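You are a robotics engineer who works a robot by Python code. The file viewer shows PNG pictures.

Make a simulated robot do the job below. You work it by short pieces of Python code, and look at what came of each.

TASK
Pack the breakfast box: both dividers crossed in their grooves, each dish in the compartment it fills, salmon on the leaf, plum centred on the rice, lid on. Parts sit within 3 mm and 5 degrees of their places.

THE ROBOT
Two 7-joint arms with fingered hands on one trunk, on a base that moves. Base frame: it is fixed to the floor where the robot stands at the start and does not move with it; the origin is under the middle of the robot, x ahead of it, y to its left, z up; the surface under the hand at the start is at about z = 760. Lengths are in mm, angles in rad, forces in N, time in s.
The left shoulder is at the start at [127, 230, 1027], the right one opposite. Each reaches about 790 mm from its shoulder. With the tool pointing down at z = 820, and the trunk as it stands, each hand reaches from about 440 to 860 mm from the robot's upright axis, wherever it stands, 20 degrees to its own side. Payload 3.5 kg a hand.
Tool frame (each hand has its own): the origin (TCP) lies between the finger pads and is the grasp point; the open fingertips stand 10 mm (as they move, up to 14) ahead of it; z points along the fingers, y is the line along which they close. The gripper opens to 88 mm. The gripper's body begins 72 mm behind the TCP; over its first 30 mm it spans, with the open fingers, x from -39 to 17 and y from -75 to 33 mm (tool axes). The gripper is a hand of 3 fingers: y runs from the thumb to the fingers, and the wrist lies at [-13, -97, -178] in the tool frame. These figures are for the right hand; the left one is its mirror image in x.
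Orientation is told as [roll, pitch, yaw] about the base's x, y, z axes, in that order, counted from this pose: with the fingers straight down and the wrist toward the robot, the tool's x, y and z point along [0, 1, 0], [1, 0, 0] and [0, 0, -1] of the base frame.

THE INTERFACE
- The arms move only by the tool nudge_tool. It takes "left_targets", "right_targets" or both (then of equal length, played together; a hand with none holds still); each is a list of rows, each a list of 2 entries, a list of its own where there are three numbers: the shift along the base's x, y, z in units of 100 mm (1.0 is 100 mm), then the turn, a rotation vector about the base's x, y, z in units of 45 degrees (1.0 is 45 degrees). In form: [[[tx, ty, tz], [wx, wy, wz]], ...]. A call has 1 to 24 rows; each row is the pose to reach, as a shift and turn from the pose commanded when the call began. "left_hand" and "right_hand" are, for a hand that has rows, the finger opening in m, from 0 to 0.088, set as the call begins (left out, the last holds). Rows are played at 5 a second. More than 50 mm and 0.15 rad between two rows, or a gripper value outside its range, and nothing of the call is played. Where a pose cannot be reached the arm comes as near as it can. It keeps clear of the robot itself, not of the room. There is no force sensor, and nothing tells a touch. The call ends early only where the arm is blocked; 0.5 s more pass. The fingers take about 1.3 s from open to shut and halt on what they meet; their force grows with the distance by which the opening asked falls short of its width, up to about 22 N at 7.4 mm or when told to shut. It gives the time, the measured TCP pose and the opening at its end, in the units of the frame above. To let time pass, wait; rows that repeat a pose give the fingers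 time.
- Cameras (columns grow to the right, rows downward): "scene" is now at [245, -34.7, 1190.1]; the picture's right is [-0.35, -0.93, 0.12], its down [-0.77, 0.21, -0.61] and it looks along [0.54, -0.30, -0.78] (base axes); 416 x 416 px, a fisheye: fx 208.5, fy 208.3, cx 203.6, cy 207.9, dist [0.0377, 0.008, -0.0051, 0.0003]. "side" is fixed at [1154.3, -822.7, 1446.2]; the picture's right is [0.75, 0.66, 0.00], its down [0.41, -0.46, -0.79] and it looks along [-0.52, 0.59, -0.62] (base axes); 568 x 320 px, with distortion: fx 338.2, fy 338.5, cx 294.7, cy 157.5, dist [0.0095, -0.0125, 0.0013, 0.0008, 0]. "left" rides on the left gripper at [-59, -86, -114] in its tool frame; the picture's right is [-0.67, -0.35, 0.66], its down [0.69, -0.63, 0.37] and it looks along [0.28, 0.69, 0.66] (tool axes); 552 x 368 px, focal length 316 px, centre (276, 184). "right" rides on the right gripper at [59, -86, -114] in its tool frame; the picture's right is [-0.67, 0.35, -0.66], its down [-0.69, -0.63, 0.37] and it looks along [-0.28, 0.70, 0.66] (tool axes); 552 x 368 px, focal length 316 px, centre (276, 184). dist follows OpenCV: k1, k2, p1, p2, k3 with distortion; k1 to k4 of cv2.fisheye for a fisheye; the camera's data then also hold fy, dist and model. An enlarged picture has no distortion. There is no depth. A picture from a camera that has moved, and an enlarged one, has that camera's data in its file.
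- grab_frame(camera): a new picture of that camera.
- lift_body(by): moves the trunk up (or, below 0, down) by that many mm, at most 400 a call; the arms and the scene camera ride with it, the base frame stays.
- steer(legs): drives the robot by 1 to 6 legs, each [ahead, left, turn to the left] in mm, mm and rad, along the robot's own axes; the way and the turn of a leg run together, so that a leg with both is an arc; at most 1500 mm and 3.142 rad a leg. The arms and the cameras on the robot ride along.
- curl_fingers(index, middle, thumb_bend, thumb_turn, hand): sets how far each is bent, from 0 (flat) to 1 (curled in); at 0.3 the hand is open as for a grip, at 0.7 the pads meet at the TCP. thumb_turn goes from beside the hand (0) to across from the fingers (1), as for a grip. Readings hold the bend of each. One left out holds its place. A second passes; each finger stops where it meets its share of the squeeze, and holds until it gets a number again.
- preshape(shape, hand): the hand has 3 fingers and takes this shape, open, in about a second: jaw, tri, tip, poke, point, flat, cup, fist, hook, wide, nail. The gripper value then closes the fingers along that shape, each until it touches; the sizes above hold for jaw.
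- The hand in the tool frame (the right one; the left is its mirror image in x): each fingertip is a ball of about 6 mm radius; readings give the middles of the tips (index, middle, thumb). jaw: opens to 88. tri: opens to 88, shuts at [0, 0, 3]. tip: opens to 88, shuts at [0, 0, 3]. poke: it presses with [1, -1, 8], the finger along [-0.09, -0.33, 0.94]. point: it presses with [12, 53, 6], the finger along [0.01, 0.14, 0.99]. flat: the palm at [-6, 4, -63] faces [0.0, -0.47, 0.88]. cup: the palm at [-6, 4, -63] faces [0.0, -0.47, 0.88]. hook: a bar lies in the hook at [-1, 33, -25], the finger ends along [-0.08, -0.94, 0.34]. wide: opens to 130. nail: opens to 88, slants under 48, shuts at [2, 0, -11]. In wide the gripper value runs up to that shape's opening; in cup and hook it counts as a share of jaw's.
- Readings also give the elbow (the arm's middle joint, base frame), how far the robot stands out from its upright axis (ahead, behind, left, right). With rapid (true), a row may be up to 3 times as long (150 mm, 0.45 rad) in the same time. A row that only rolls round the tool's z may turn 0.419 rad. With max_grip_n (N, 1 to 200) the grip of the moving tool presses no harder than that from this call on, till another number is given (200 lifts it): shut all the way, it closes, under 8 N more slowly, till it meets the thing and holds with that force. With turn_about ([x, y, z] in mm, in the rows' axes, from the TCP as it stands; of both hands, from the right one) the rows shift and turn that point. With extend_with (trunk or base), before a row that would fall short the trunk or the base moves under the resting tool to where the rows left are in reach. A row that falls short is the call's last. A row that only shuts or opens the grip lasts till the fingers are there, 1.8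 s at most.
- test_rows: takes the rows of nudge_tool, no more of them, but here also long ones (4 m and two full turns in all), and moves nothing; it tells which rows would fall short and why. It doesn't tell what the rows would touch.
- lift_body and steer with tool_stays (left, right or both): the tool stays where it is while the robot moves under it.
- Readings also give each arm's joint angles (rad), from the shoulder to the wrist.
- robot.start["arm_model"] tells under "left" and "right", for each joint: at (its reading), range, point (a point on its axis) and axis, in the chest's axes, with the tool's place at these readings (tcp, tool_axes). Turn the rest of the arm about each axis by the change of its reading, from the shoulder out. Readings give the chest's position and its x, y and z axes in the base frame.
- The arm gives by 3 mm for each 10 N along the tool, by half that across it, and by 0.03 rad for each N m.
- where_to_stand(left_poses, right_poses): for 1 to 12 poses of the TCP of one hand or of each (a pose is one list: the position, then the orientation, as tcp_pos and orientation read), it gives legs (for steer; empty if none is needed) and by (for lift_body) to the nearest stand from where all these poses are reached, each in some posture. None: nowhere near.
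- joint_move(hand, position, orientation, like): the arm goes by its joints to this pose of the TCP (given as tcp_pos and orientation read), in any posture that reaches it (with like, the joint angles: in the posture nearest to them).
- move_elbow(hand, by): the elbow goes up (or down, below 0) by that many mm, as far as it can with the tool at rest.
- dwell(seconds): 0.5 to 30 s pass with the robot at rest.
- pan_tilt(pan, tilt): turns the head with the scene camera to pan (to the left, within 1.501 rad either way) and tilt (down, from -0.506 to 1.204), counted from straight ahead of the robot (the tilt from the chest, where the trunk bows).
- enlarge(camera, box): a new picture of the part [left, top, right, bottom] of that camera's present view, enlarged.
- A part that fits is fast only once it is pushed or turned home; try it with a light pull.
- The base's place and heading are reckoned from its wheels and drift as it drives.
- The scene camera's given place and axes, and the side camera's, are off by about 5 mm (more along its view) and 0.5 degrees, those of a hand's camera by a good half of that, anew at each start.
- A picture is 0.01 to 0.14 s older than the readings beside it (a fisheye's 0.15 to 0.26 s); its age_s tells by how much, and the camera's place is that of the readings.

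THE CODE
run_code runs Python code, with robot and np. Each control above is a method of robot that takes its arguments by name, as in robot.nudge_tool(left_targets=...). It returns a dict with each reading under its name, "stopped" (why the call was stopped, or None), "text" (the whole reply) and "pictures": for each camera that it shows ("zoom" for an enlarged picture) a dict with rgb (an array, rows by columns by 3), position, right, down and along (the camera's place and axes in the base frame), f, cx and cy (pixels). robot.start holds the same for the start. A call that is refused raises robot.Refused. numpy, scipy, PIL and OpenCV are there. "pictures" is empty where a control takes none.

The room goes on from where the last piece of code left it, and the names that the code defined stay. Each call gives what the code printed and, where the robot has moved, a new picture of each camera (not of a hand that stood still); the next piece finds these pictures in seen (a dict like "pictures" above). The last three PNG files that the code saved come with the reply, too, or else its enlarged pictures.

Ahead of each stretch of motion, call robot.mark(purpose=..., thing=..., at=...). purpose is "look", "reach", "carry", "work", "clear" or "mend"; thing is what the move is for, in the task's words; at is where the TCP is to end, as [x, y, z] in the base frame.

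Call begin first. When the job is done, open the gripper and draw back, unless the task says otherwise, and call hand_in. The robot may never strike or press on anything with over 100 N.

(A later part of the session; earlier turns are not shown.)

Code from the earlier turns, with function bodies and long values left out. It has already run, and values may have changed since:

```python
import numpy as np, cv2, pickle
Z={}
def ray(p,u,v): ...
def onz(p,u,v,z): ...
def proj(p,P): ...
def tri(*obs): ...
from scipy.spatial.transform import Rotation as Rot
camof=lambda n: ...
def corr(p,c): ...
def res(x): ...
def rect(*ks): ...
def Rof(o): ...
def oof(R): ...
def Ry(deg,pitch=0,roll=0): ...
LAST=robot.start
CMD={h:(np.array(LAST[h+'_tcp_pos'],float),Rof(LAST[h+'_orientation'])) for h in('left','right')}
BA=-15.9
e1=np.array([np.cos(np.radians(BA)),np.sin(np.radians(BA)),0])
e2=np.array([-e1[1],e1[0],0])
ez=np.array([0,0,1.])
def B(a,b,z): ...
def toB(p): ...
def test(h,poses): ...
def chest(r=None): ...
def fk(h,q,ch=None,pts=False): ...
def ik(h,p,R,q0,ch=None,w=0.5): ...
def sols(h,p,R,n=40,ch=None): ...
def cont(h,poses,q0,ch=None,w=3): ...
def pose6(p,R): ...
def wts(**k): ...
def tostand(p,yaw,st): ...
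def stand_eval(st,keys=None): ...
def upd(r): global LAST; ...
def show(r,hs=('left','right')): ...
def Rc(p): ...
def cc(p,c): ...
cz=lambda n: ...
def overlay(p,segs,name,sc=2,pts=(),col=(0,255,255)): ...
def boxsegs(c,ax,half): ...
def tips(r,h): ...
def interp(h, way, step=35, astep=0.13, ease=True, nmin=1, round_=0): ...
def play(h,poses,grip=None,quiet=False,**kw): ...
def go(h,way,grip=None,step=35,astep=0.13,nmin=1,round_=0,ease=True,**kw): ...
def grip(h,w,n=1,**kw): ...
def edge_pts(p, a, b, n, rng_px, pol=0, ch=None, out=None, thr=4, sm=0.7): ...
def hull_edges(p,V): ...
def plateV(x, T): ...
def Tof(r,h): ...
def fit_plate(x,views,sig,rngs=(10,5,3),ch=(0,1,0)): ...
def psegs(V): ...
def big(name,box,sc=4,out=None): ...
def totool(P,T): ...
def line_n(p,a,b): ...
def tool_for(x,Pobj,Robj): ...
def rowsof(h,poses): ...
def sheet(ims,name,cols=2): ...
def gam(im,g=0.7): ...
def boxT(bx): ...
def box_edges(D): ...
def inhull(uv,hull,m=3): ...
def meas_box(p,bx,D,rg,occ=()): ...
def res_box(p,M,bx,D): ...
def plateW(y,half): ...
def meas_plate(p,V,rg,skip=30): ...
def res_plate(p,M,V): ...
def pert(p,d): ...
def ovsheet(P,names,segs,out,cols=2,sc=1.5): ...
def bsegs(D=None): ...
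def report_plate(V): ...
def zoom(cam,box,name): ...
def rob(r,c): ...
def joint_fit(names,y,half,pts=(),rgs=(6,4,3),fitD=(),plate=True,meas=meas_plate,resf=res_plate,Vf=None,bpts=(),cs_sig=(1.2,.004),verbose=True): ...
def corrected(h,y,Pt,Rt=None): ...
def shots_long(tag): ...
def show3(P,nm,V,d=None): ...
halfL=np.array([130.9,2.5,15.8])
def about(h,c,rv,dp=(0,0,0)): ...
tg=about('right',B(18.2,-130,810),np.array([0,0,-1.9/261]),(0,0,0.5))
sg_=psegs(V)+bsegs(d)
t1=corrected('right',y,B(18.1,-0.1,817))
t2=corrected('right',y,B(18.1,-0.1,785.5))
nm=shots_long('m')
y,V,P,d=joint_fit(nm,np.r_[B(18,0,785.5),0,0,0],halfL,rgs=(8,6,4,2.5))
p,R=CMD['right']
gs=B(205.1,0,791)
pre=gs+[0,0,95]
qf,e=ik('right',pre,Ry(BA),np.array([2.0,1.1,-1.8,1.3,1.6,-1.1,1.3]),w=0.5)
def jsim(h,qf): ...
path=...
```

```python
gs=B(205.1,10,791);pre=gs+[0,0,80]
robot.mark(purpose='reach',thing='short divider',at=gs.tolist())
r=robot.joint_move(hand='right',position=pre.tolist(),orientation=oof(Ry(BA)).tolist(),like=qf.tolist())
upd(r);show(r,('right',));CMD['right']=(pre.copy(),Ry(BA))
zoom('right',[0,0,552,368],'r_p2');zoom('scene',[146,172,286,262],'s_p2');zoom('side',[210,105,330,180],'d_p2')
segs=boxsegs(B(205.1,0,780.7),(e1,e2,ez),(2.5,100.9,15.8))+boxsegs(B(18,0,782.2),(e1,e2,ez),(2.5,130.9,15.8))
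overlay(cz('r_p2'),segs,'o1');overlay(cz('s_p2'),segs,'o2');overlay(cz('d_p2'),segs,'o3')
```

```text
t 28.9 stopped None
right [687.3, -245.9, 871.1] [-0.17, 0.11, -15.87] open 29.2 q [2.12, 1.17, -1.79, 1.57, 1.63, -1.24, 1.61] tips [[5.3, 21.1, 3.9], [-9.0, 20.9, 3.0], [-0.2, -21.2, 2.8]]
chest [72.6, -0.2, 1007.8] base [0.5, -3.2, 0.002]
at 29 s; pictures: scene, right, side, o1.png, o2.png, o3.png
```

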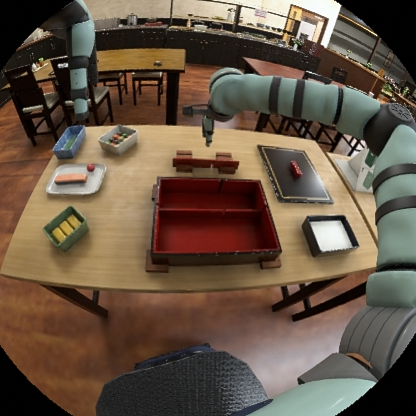

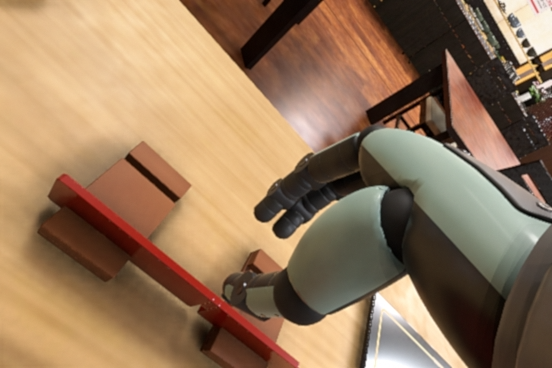

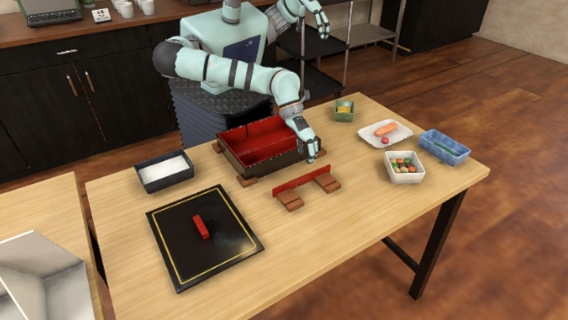

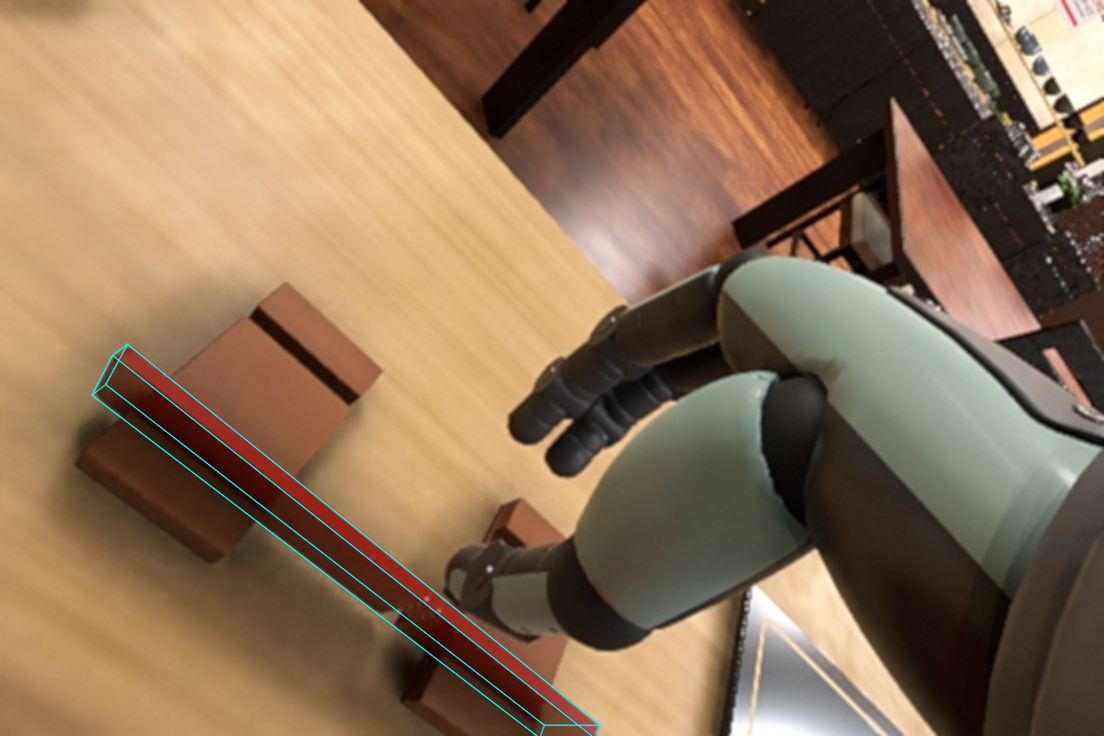

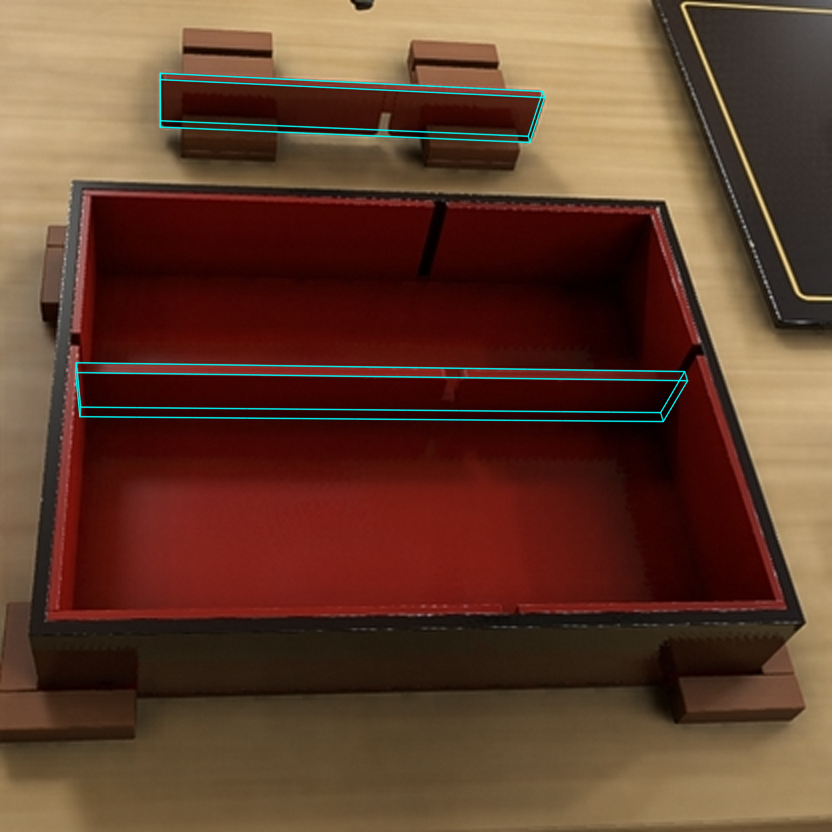

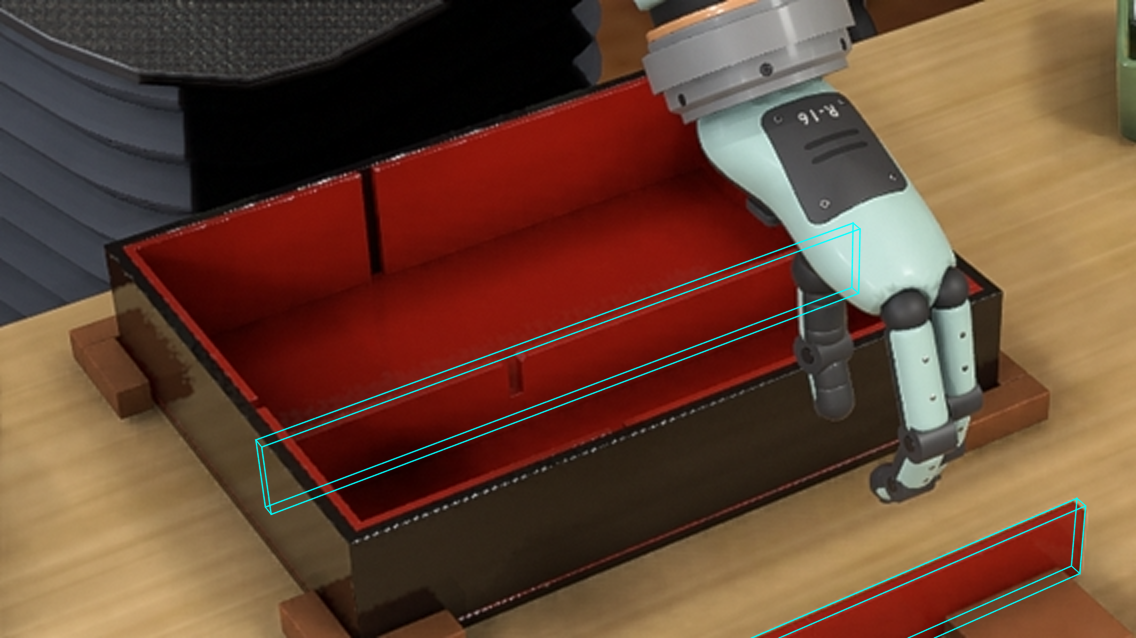

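```python
gs=B(205.6,10,791)
go('right',[(gs,Ry(BA))],step=22)
grip('right',0.0)
xs=np.r_[-10,-1.3,10.8,np.radians([3.5,0,0])]
y_R=Ry(BA+90);halfS=np.array([100.9,2.5,15.8])
hov=tool_for(xs,B(0,-28,816.4+15.8+8),y_R)
robot.mark(purpose='carry',thing='short divider',at=(hov[0]+[0,0,-58]).tolist())
way=[(gs+[0,0,55],Ry(BA)),(gs*0.8+hov[0]*0.2+[0,0,68],Ry(BA+15)),(hov[0]+[0,0,18],hov[1]),hov]
rows=interp('right',way,step=22,astep=0.11,round_=24);print(len(rows))
r=robot.test_rows(right_targets=rowsof('right',rows[-24:]));print(r['text'])
if 'fall short' not in r['text']: play('right',rows+[hov])
```

```text
t 30.4 stopped None
right [687.9, -246.8, 790.2] [-0.17, 0.11, -15.76] open 29.2 q [1.96, 1.11, -1.81, 1.57, 1.43, -1.12, 1.71] tips [[5.3, 21.1, 3.9], [-9.0, 20.9, 3.0], [-0.2, -21.2, 2.8]]
chest [72.9, -0.2, 1007.8] base [0.5, -3.2, 0.002]
t 32.2 stopped None
right [688.0, -247.0, 790.3] [-0.17, 0.11, -15.87] open 0.0 q [1.96, 1.11, -1.81, 1.57, 1.43, -1.12, 1.71] tips [[5.1, 4.0, 4.3], [-9.7, 4.3, 2.8], [0.1, -7.1, 1.8]]
chest [72.9, -0.2, 1007.8] base [0.5, -3.2, 0.002]
19
every row is in reach
right fingertips at the last pose, as now bent (base frame): [[467.0, -218.0, 847.0], [482.0, -222.0, 848.0], [469.0, -231.0, 849.0]]
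t 36.3 stopped None
right [469.2, -222.3, 850.8] [-0.06, -3.67, 73.97] open 0.0 q [1.78, 1.72, -1.5, 2.15, 2.42, -0.87, -0.52] tips [[4.4, 2.2, 4.2], [-10.3, 5.5, 3.1], [-0.8, -8.0, 1.8]]
chest [72.6, -2.0, 1007.8] base [0.5, -3.2, 0.002]
at 36 s; pictures: scene, right, side
```

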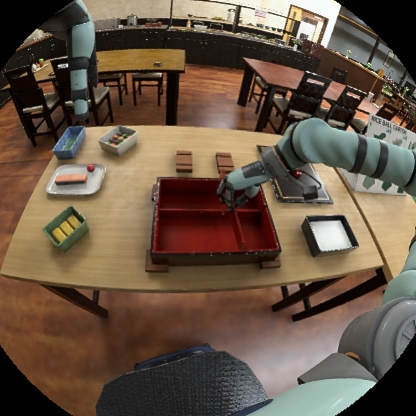

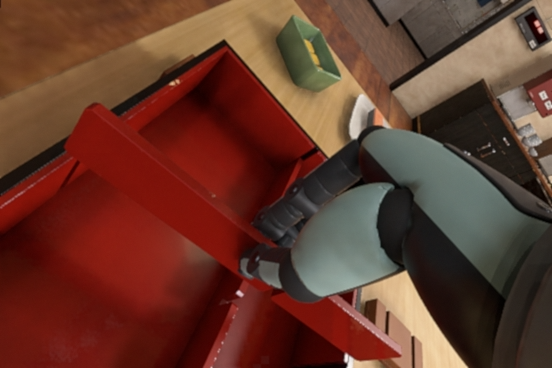

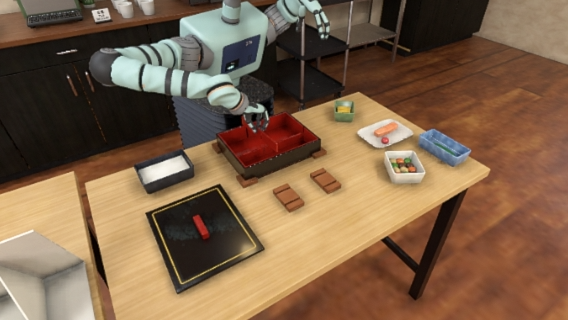

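```python
def shots_short(tag):
    out=[]
    for cam,box,n in[('scene',[205,208,275,278],'s_%sN'),('scene',[190,158,260,228],'s_%sF'),('side',[222,108,294,148],'d_%sN'),('side',[250,128,322,168],'d_%sF'),('right',[20,80,200,200],'r_%sN'),('right',[270,260,432,368],'r_%sF'),('scene',[140,200,215,275],'s_%sNL'),('scene',[140,160,215,235],'s_%sFL'),('side',[212,130,300,180],'d_%sR'),('right',[0,0,552,368],'r_%s1')]:
        zoom(cam,box,n%tag);out.append(n%tag)
    return out
nm=shots_short('n')
for k in range(3): sheet([gam(Z[n]['rgb']) for n in nm[2*k:2*k+2]],'o%d'%(k+1))
```

```text
at 36 s; pictures: o1.png, o2.png, o3.png
```

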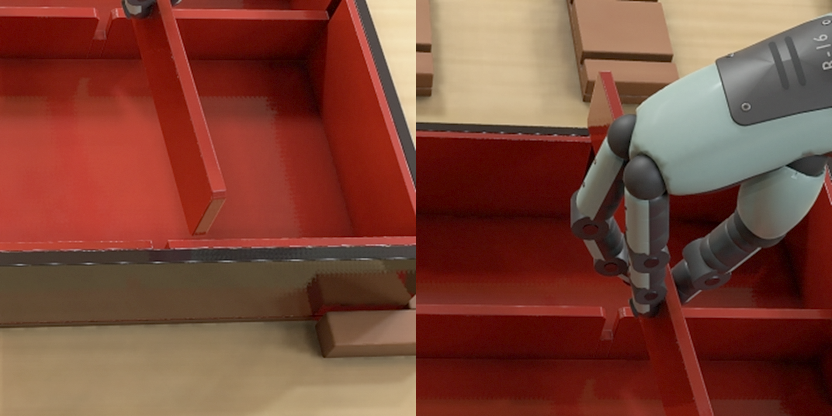

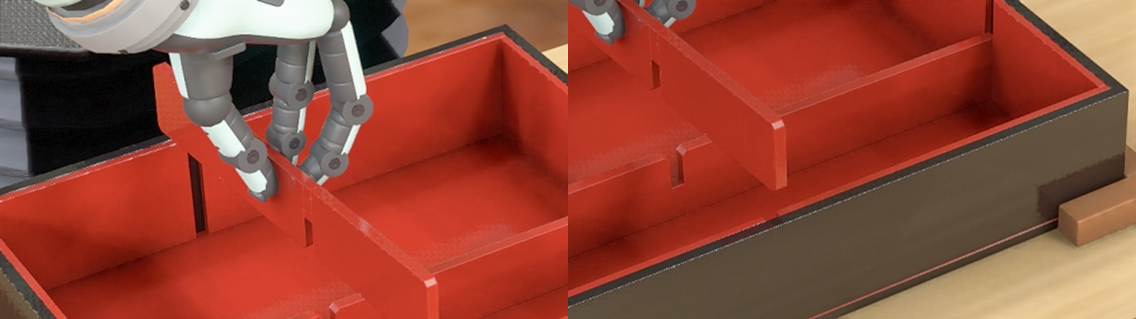

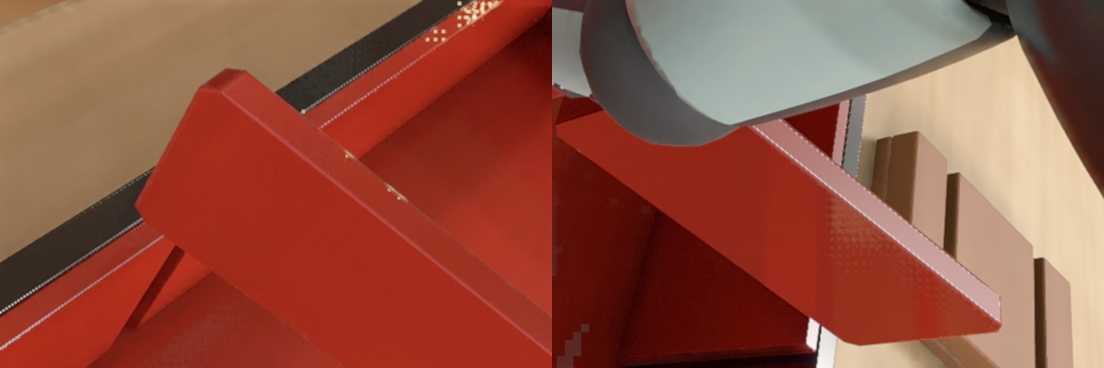

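```python
pts=[('s_nN',213,193,(98.9,2.5,-15.8)),('s_nN',225,192,(98.9,-2.5,-15.8)),('s_nN',194,233,(100.9,2.5,13.8)),('s_nF',183,72,(-98.9,2.5,-15.8)),('s_nF',195,72,(-98.9,-2.5,-15.8)),
('d_nN',154,66,(98.9,-2.5,-15.8)),('d_nF',203,123,(-98.9,-2.5,-15.8)),('d_nF',213,119,(-98.9,2.5,-15.8)),('d_nF',209,188,(-100.9,-2.5,13.8)),
('r_nN',202,86,(100.9,-2.5,-13.8)),('r_nN',220,89,(98.9,-2.5,-15.8)),('r_nN',244,70,(98.9,2.5,-15.8)),('r_nN',136,205,(100.9,-2.5,13.8)),('r_nF',448,297,(-98.9,2.5,-15.8)),('r_nF',308,345,(-100.9,-2.5,13.8))]
y,V,P,d=joint_fit(nm,np.r_[B(0,-28,840),0,0,-0.1],halfS,pts,rgs=(5,4,2.5))
print(toB(y[:3]),np.degrees(y[3:]));report_plate(V);show3(P,nm,V)
```

```text
s_nN 118 0.15 77 0.26 | s_nF 46 0.07 69 0.43 | d_nN 124 0.17 103 0.62 | d_nF 152 0.16 72 0.51 | r_nN 52 0.44 51 0.83 | r_nF 26 0.25 77 0.6 | s_nNL 104 0.15 0  | s_nFL 158 0.12 0  | d_nR 207 0.08 70 0.5 | r_n1 209 0.3 150 0.31 | 
{'d': [-1.07, -0.64, 0.68, -0.01, 0.03, 0.06], 'r': [-0.31, 1.03, 0.53, 0.06, -0.15, -0.14], 's': [0.49, 1.0, 0.2, 0.06, -0.01, 0.02]} {}
[[-0.4, -1.0], [1.9, -1.3], [-1.0, 3.8], [0.2, 2.0], [-0.2, 1.7], [0.4, -0.3], [-0.2, 0.4], [0.7, -0.2], [-1.2, 1.5], [-3.7, 2.7], [-0.9, 2.2], [2.5, 1.2], [-1.4, -0.3], [-0.7, -0.9], [0.1, 1.2]]
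[ -1.31 -30.81 841.1 ] [ 0.93 -0.36 -4.72]
bottom -x [ 99.36 -22.76 825.87]
bottom +x [-101.75  -39.36  824.74]
top -x [ 99.14 -22.25 857.47]
top +x [-101.97  -38.85  856.33]
at 36 s; pictures: o1.png, o2.png, o3.png
```

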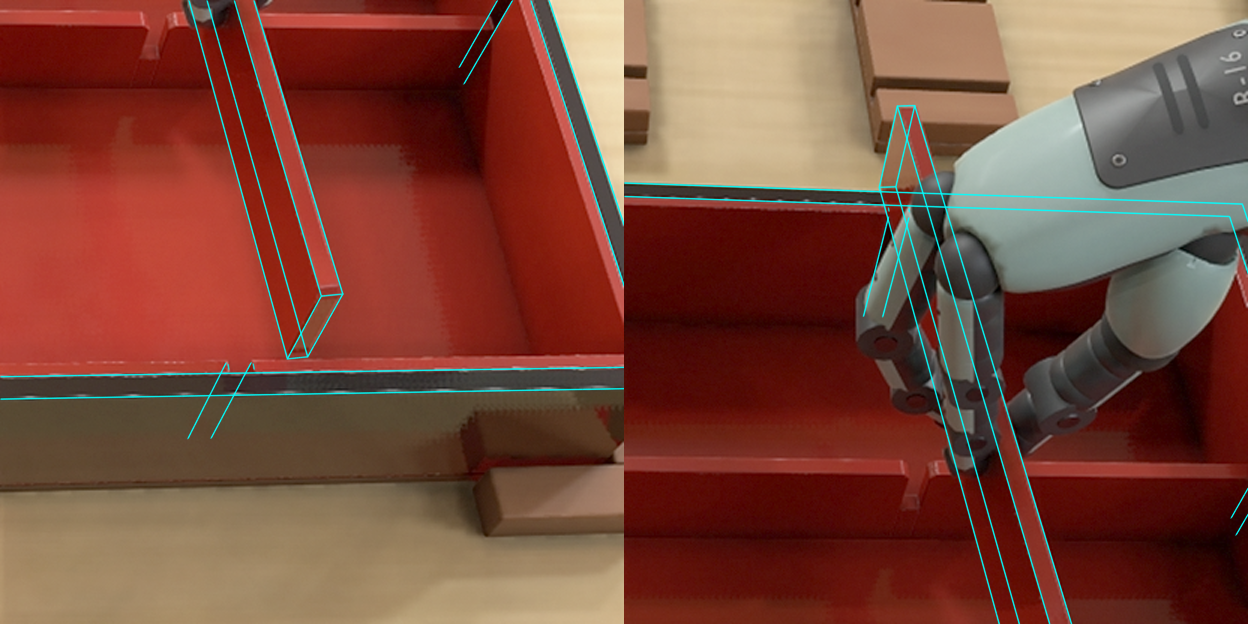

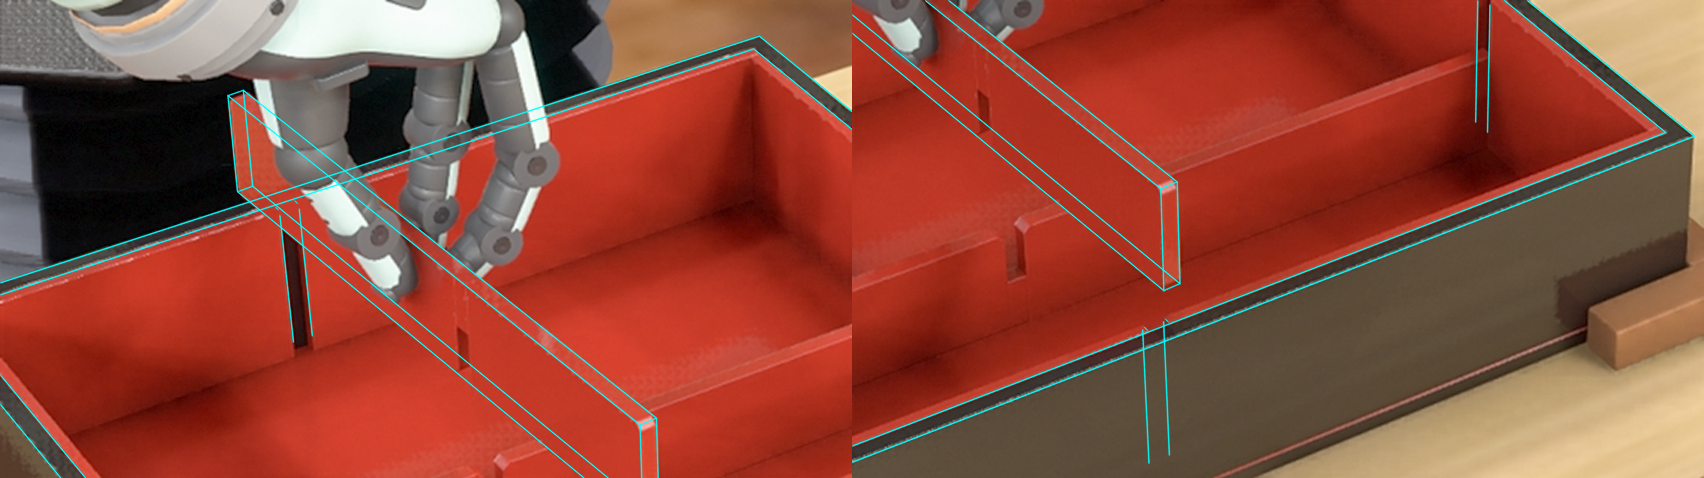

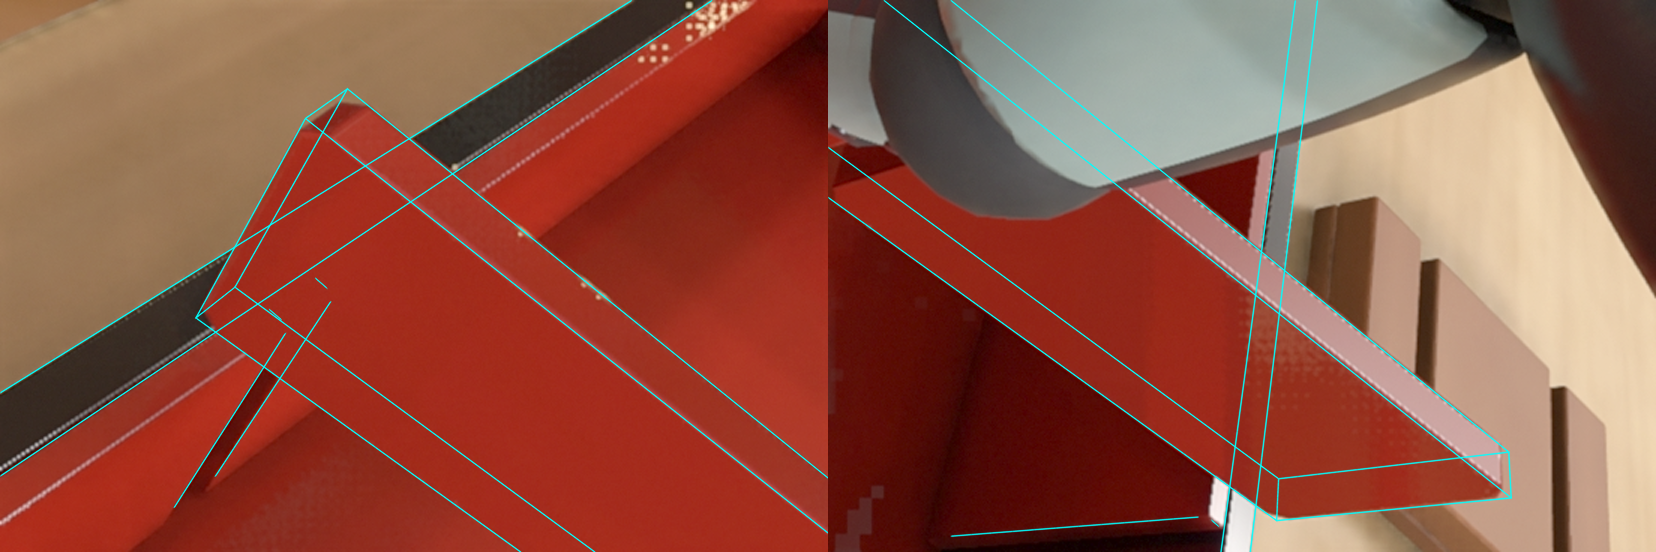

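```python
t1=corrected('right',y,B(0,-28,838.5));t2=corrected('right',y,B(0,-28,834.7))
play('right',interp('right',[t1],nmin=3,ease=False)+[t2,t2,t2])
nm=shots_short('o')
y,V,P,d=joint_fit(nm,np.r_[B(0,-28,834.7),0,0,0],halfS,rgs=(8,6,4,2.5))
print(toB(y[:3]),np.degrees(y[3:]));report_plate(V);show3(P,nm,V)
```

```text
t 37.7 stopped None
right [472.2, -221.5, 844.1] [0.46, -4.7, 69.44] open 0.0 q [1.76, 1.73, -1.52, 2.17, 2.35, -0.78, -0.45] tips [[4.9, 2.5, 3.8], [-10.3, 5.5, 3.1], [-0.8, -8.0, 1.8]]
chest [72.4, -2.0, 1007.8] base [0.5, -3.2, 0.002]
s_oN 117 0.19 72 0.48 | s_oF 46 0.08 72 0.41 | d_oN 129 0.15 100 0.66 | d_oF 144 0.16 79 0.42 | r_oN 52 0.5 44 0.22 | r_oF 39 0.53 64 0.55 | s_oNL 106 0.15 0  | s_oFL 158 0.13 0  | d_oR 204 0.08 70 0.43 | r_o1 229 0.3 143 0.29 | 
{'d': [-1.55, -0.46, 0.88, 0.0, 0.05, 0.07], 'r': [-0.53, 1.58, 0.09, -0.02, -0.2, -0.03], 's': [0.63, 0.75, 0.21, 0.04, -0.04, 0.01]} {}
[  0.89 -28.03 833.13] [ 0.32  0.07 -0.56]
bottom -x [101.77 -27.14 817.21]
bottom +x [-100.02  -29.09  817.46]
top -x [101.8  -26.96 848.81]
top +x [-99.99 -28.92 849.06]
at 38 s; pictures: scene, right, side, o1.png, o2.png, o3.png
```

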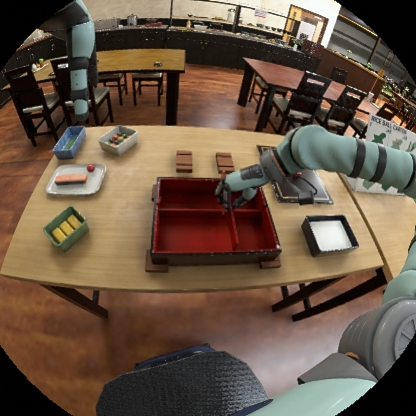

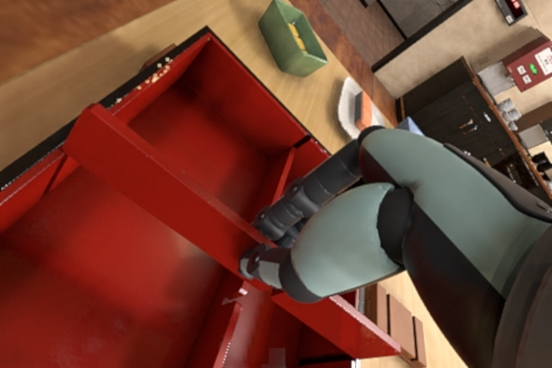

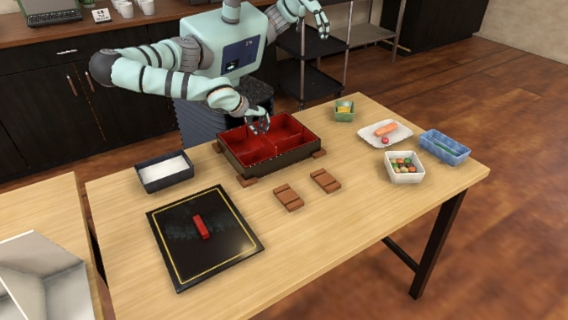

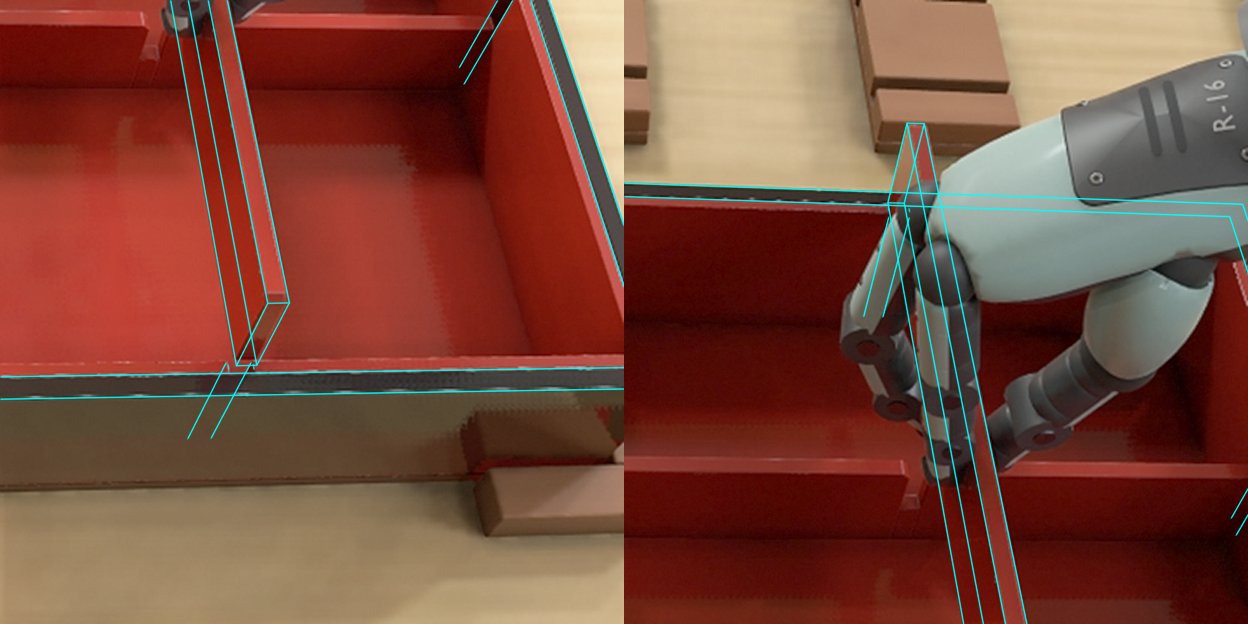

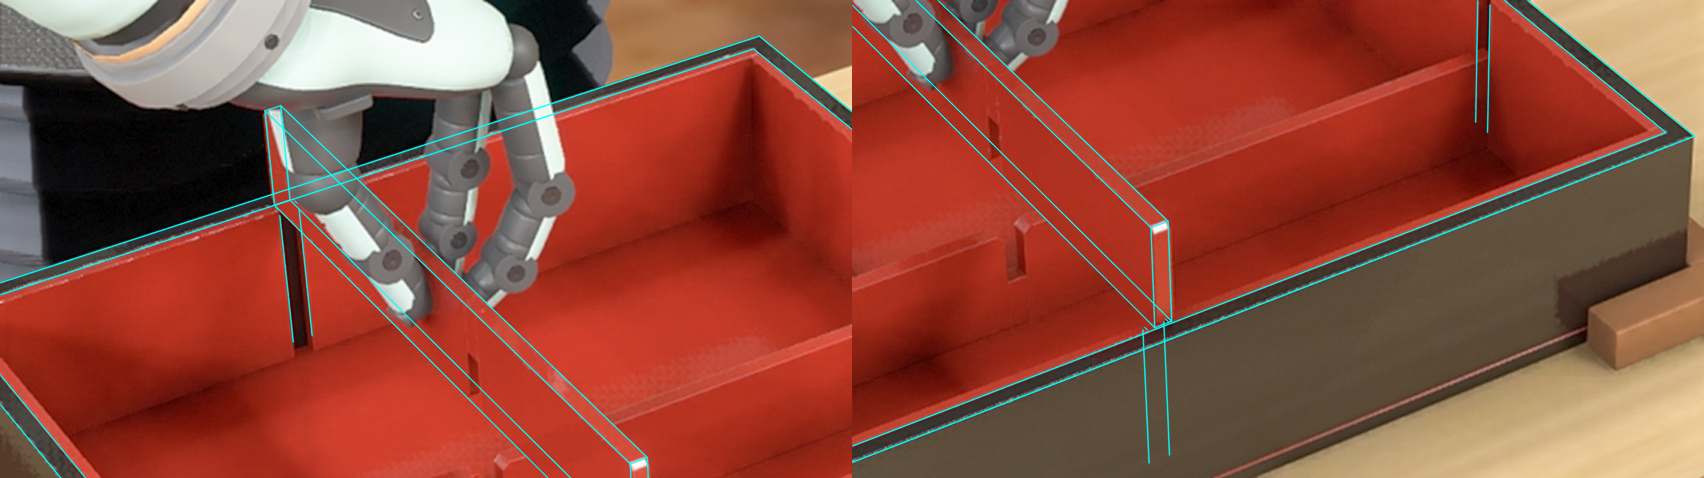

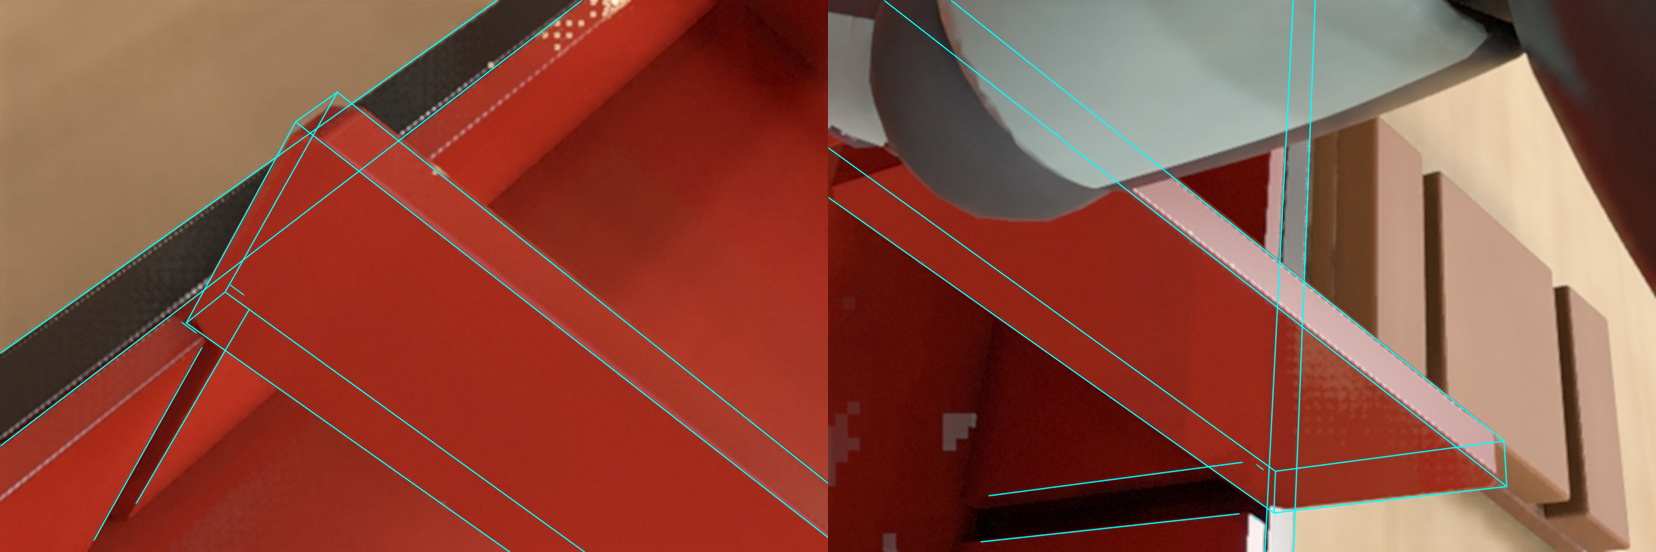

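```python
t1=corrected('right',y,B(0,-28,833.3))
play('right',[t1]*3)
nm=shots_short('q')
y,V,P,d=joint_fit(nm,np.r_[B(0,-28,833.3),0,0,0],halfS,rgs=(6,4,2.5))
print(toB(y[:3]),np.degrees(y[3:]));report_plate(V)
```

```text
t 38.4 stopped None
right [472.5, -220.6, 844.1] [0.63, -4.7, 68.93] open 0.0 q [1.76, 1.73, -1.52, 2.17, 2.34, -0.78, -0.44] tips [[4.9, 2.5, 3.8], [-10.3, 5.5, 3.1], [-0.8, -8.0, 1.8]]
chest [72.5, -2.0, 1007.8] base [0.5, -3.2, 0.002]
s_qN 114 0.2 78 0.31 | s_qF 43 0.08 68 0.25 | d_qN 133 0.16 87 0.38 | d_qF 146 0.18 77 0.36 | r_qN 28 0.33 48 0.41 | r_qF 38 0.53 74 0.3 | s_qNL 104 0.15 0  | s_qFL 158 0.12 0  | d_qR 200 0.09 66 0.23 | r_q1 203 0.31 146 0.29 | 
{'d': [-1.29, -0.47, 0.79, 0.0, 0.04, 0.06], 'r': [0.74, 1.21, 0.5, -0.12, -0.23, -0.14], 's': [0.72, 0.89, -0.12, 0.05, -0.04, 0.03]} {}
[  0.23 -27.56 833.85] [ 0.3   0.93 -0.19]
bottom -x [100.86 -27.31 816.41]
bottom +x [-100.91  -27.98  819.69]
top -x [101.37 -27.14 848.01]
top +x [-100.4   -27.81  851.29]
at 38 s; pictures: scene, side, 250_zoom.png, 251_zoom.png, 252_zoom.png
```

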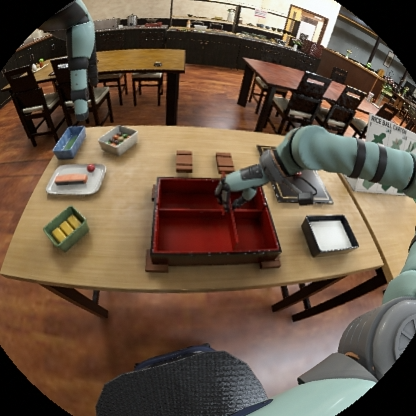

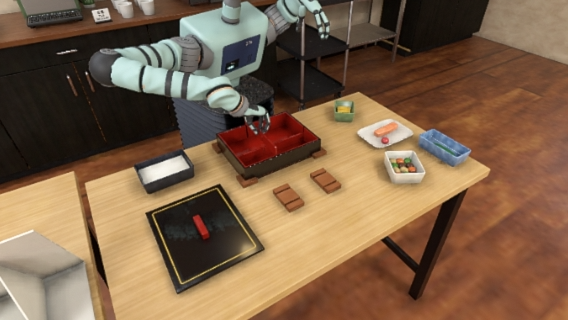

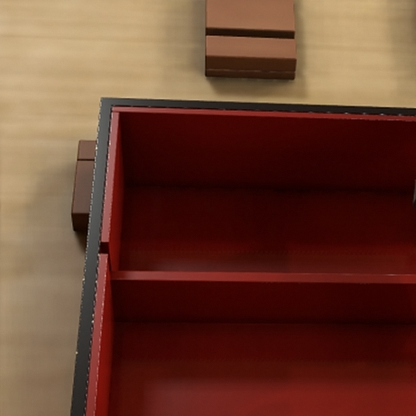

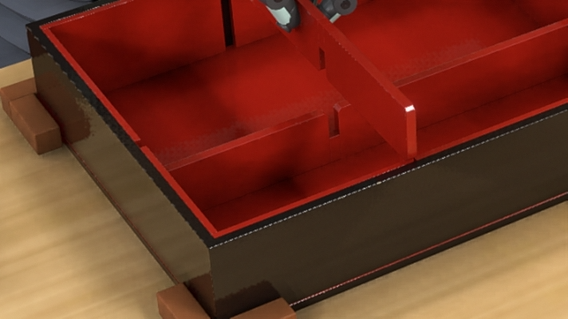

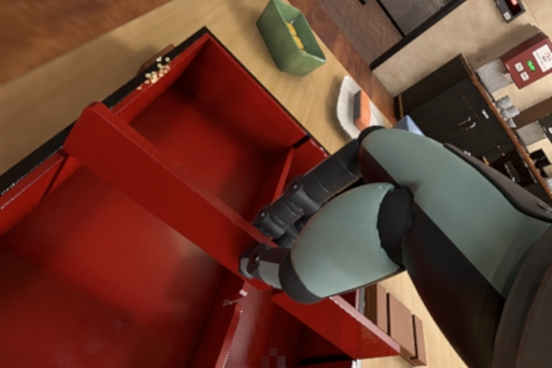

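```python
t1=about('right',B(-100,-28,818),np.array([0,0,-0.8/200]),(0,0,0))
play('right',[t1,t1]+[(t1[0]+[0,0,-z],t1[1]) for z in(1.5,3,5,7,7,7)])
nm=shots_short('t')
y,V,P,d=joint_fit(nm,np.r_[B(0,-28,827),0,0.015,0],halfS,rgs=(10,6,4,2.5))
print(toB(y[:3]),np.degrees(y[3:]));report_plate(V);show3(P,nm,V)
```

```text
t 40.2 stopped None
right [472.2, -221.8, 838.5] [0.69, -4.76, 68.53] open 0.0 q [1.75, 1.73, -1.52, 2.18, 2.32, -0.76, -0.44] tips [[4.9, 2.5, 3.8], [-10.3, 5.5, 3.1], [-0.8, -8.0, 1.8]]
chest [72.4, -2.0, 1007.7] base [0.5, -3.2, 0.002]
s_tN 114 0.15 79 0.2 | s_tF 47 0.1 65 0.24 | d_tN 128 0.17 74 0.37 | d_tF 147 0.18 75 0.33 | r_tN 39 0.45 49 0.51 | r_tF 32 0.64 69 0.29 | s_tNL 105 0.13 0  | s_tFL 158 0.11 0  | d_tR 201 0.09 70 0.28 | r_t1 221 0.31 145 0.3 | 
{'d': [-1.09, -0.57, 0.76, -0.0, 0.03, 0.06], 'r': [0.58, 1.83, 1.29, -0.16, -0.28, 0.06], 's': [0.49, 0.78, 0.28, 0.04, -0.02, 0.02]} {}
[  0.37 -28.5  828.38] [ 0.6   2.53 -0.25]
bottom -x [100.47 -28.25 808.15]
bottom +x [-101.13  -29.09  817.05]
top -x [101.87 -27.92 839.72]
top +x [-99.74 -28.75 848.62]
at 40 s; pictures: scene, right, side, o1.png, o2.png, o3.png
```

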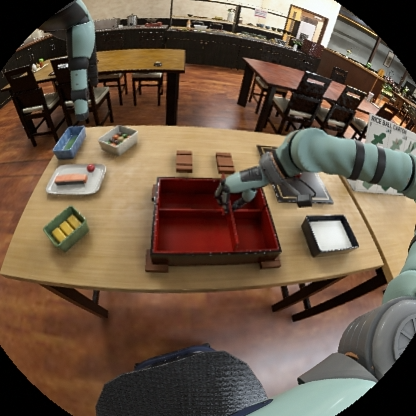

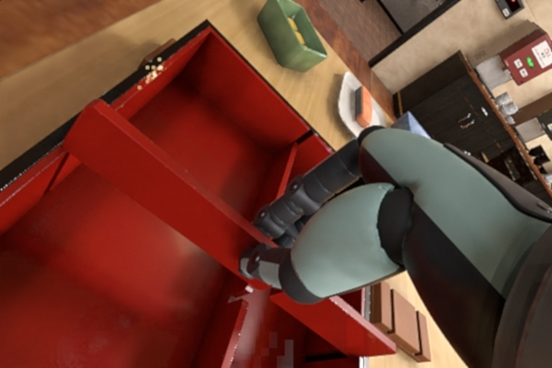

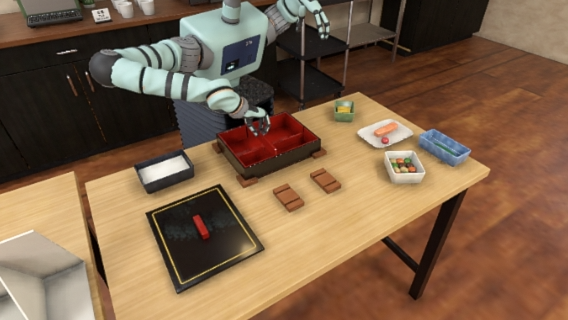

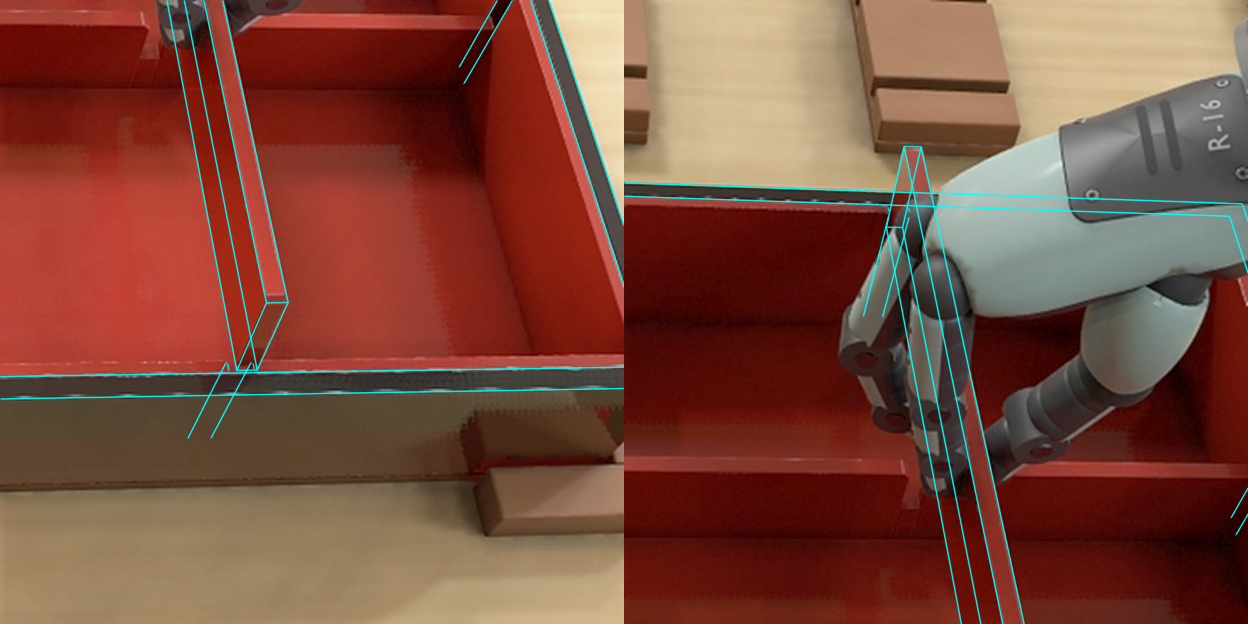

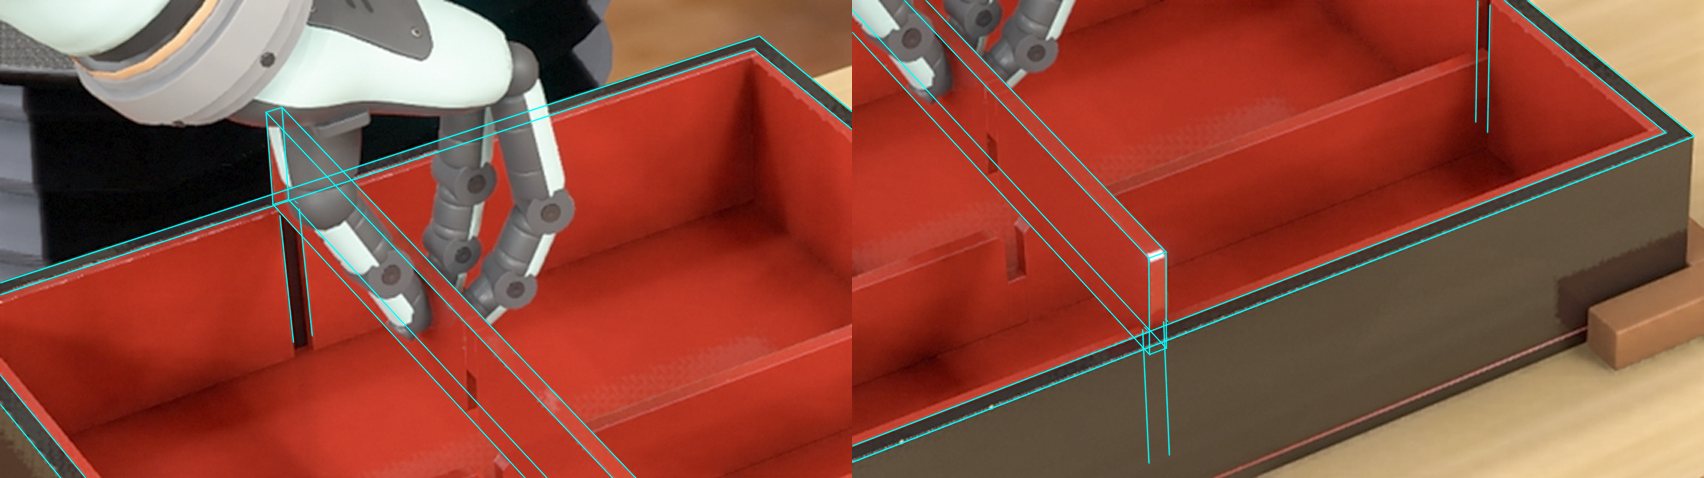

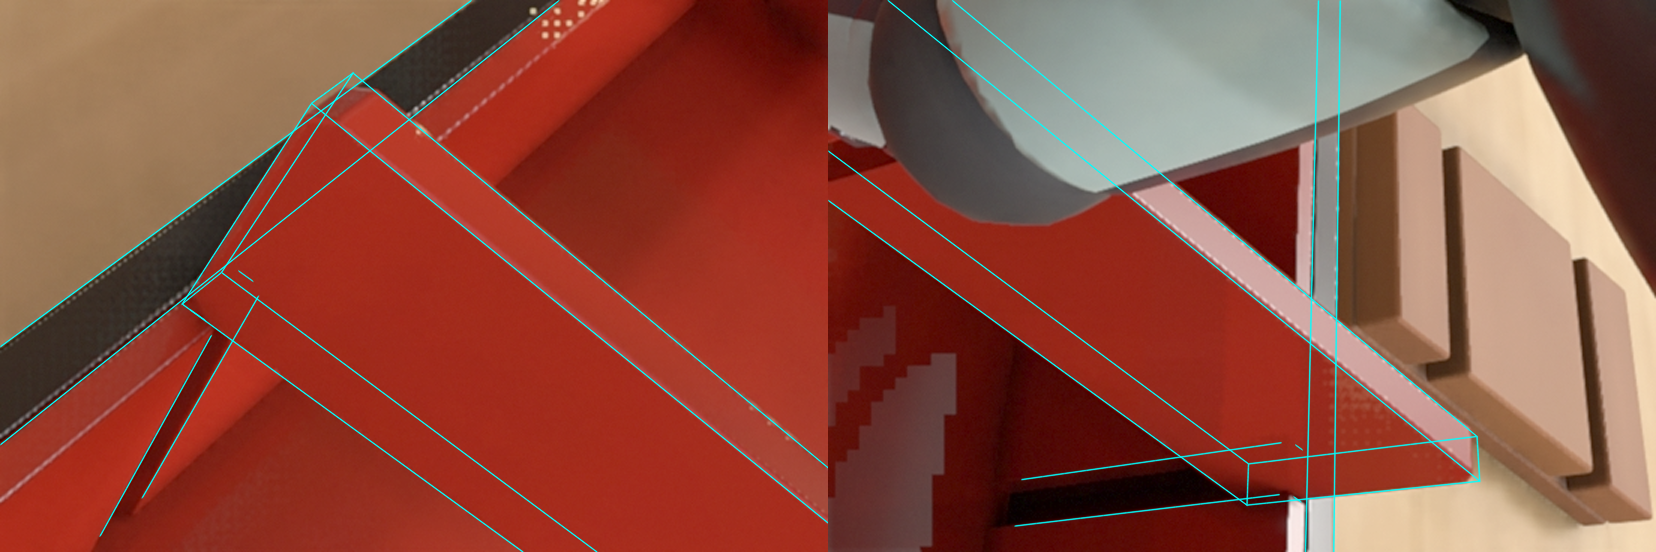

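```python
t1=about('right',B(100,-28.2,812),np.array([0,0,-1.4/201]),(0,0,0))
robot.mark(purpose='mend',thing='short divider',at=t1[0].tolist())
play('right',[t1]*3)
nm=shots_short('u')
y,V,P,d=joint_fit(nm,y,halfS,rgs=(8,6,4,2.5))
print(toB(y[:3]),np.degrees(y[3:]));report_plate(V);sg_=psegs(V)+bsegs(d);ovsheet(P,[nm[0],nm[4]],sg_,'o1')
```

```text
t 41.0 stopped None
right [472.6, -221.7, 838.9] [0.46, -4.87, 68.07] open 0.0 q [1.75, 1.73, -1.52, 2.18, 2.31, -0.75, -0.43] tips [[4.9, 2.5, 3.8], [-10.3, 5.5, 3.1], [-0.8, -8.0, 1.8]]
chest [72.4, -1.9, 1007.8] base [0.5, -3.2, 0.002]
s_uN 113 0.19 80 0.26 | s_uF 44 0.09 71 0.38 | d_uN 127 0.19 85 0.67 | d_uF 145 0.23 73 0.58 | r_uN 25 0.44 26 0.41 | r_uF 10 0.73 26 0.11 | s_uNL 108 0.15 0  | s_uFL 158 0.12 0  | d_uR 201 0.13 73 0.43 | r_u1 203 0.6 61 0.6 | 
{'d': [-0.99, -0.58, 0.82, -0.01, 0.03, 0.04], 'r': [2.3, -1.64, 2.62, -0.66, -0.64, -0.67], 's': [0.46, 0.8, 0.11, 0.05, -0.02, 0.04]} {}
[  1.34 -27.76 828.09] [0.16 1.14 0.02]
bottom -x [101.91 -27.84 810.28]
bottom +x [-99.85 -27.76 814.3 ]
top -x [102.54 -27.75 841.87]
top +x [-99.22 -27.67 845.9 ]
at 41 s; pictures: scene, side, o1.png
```

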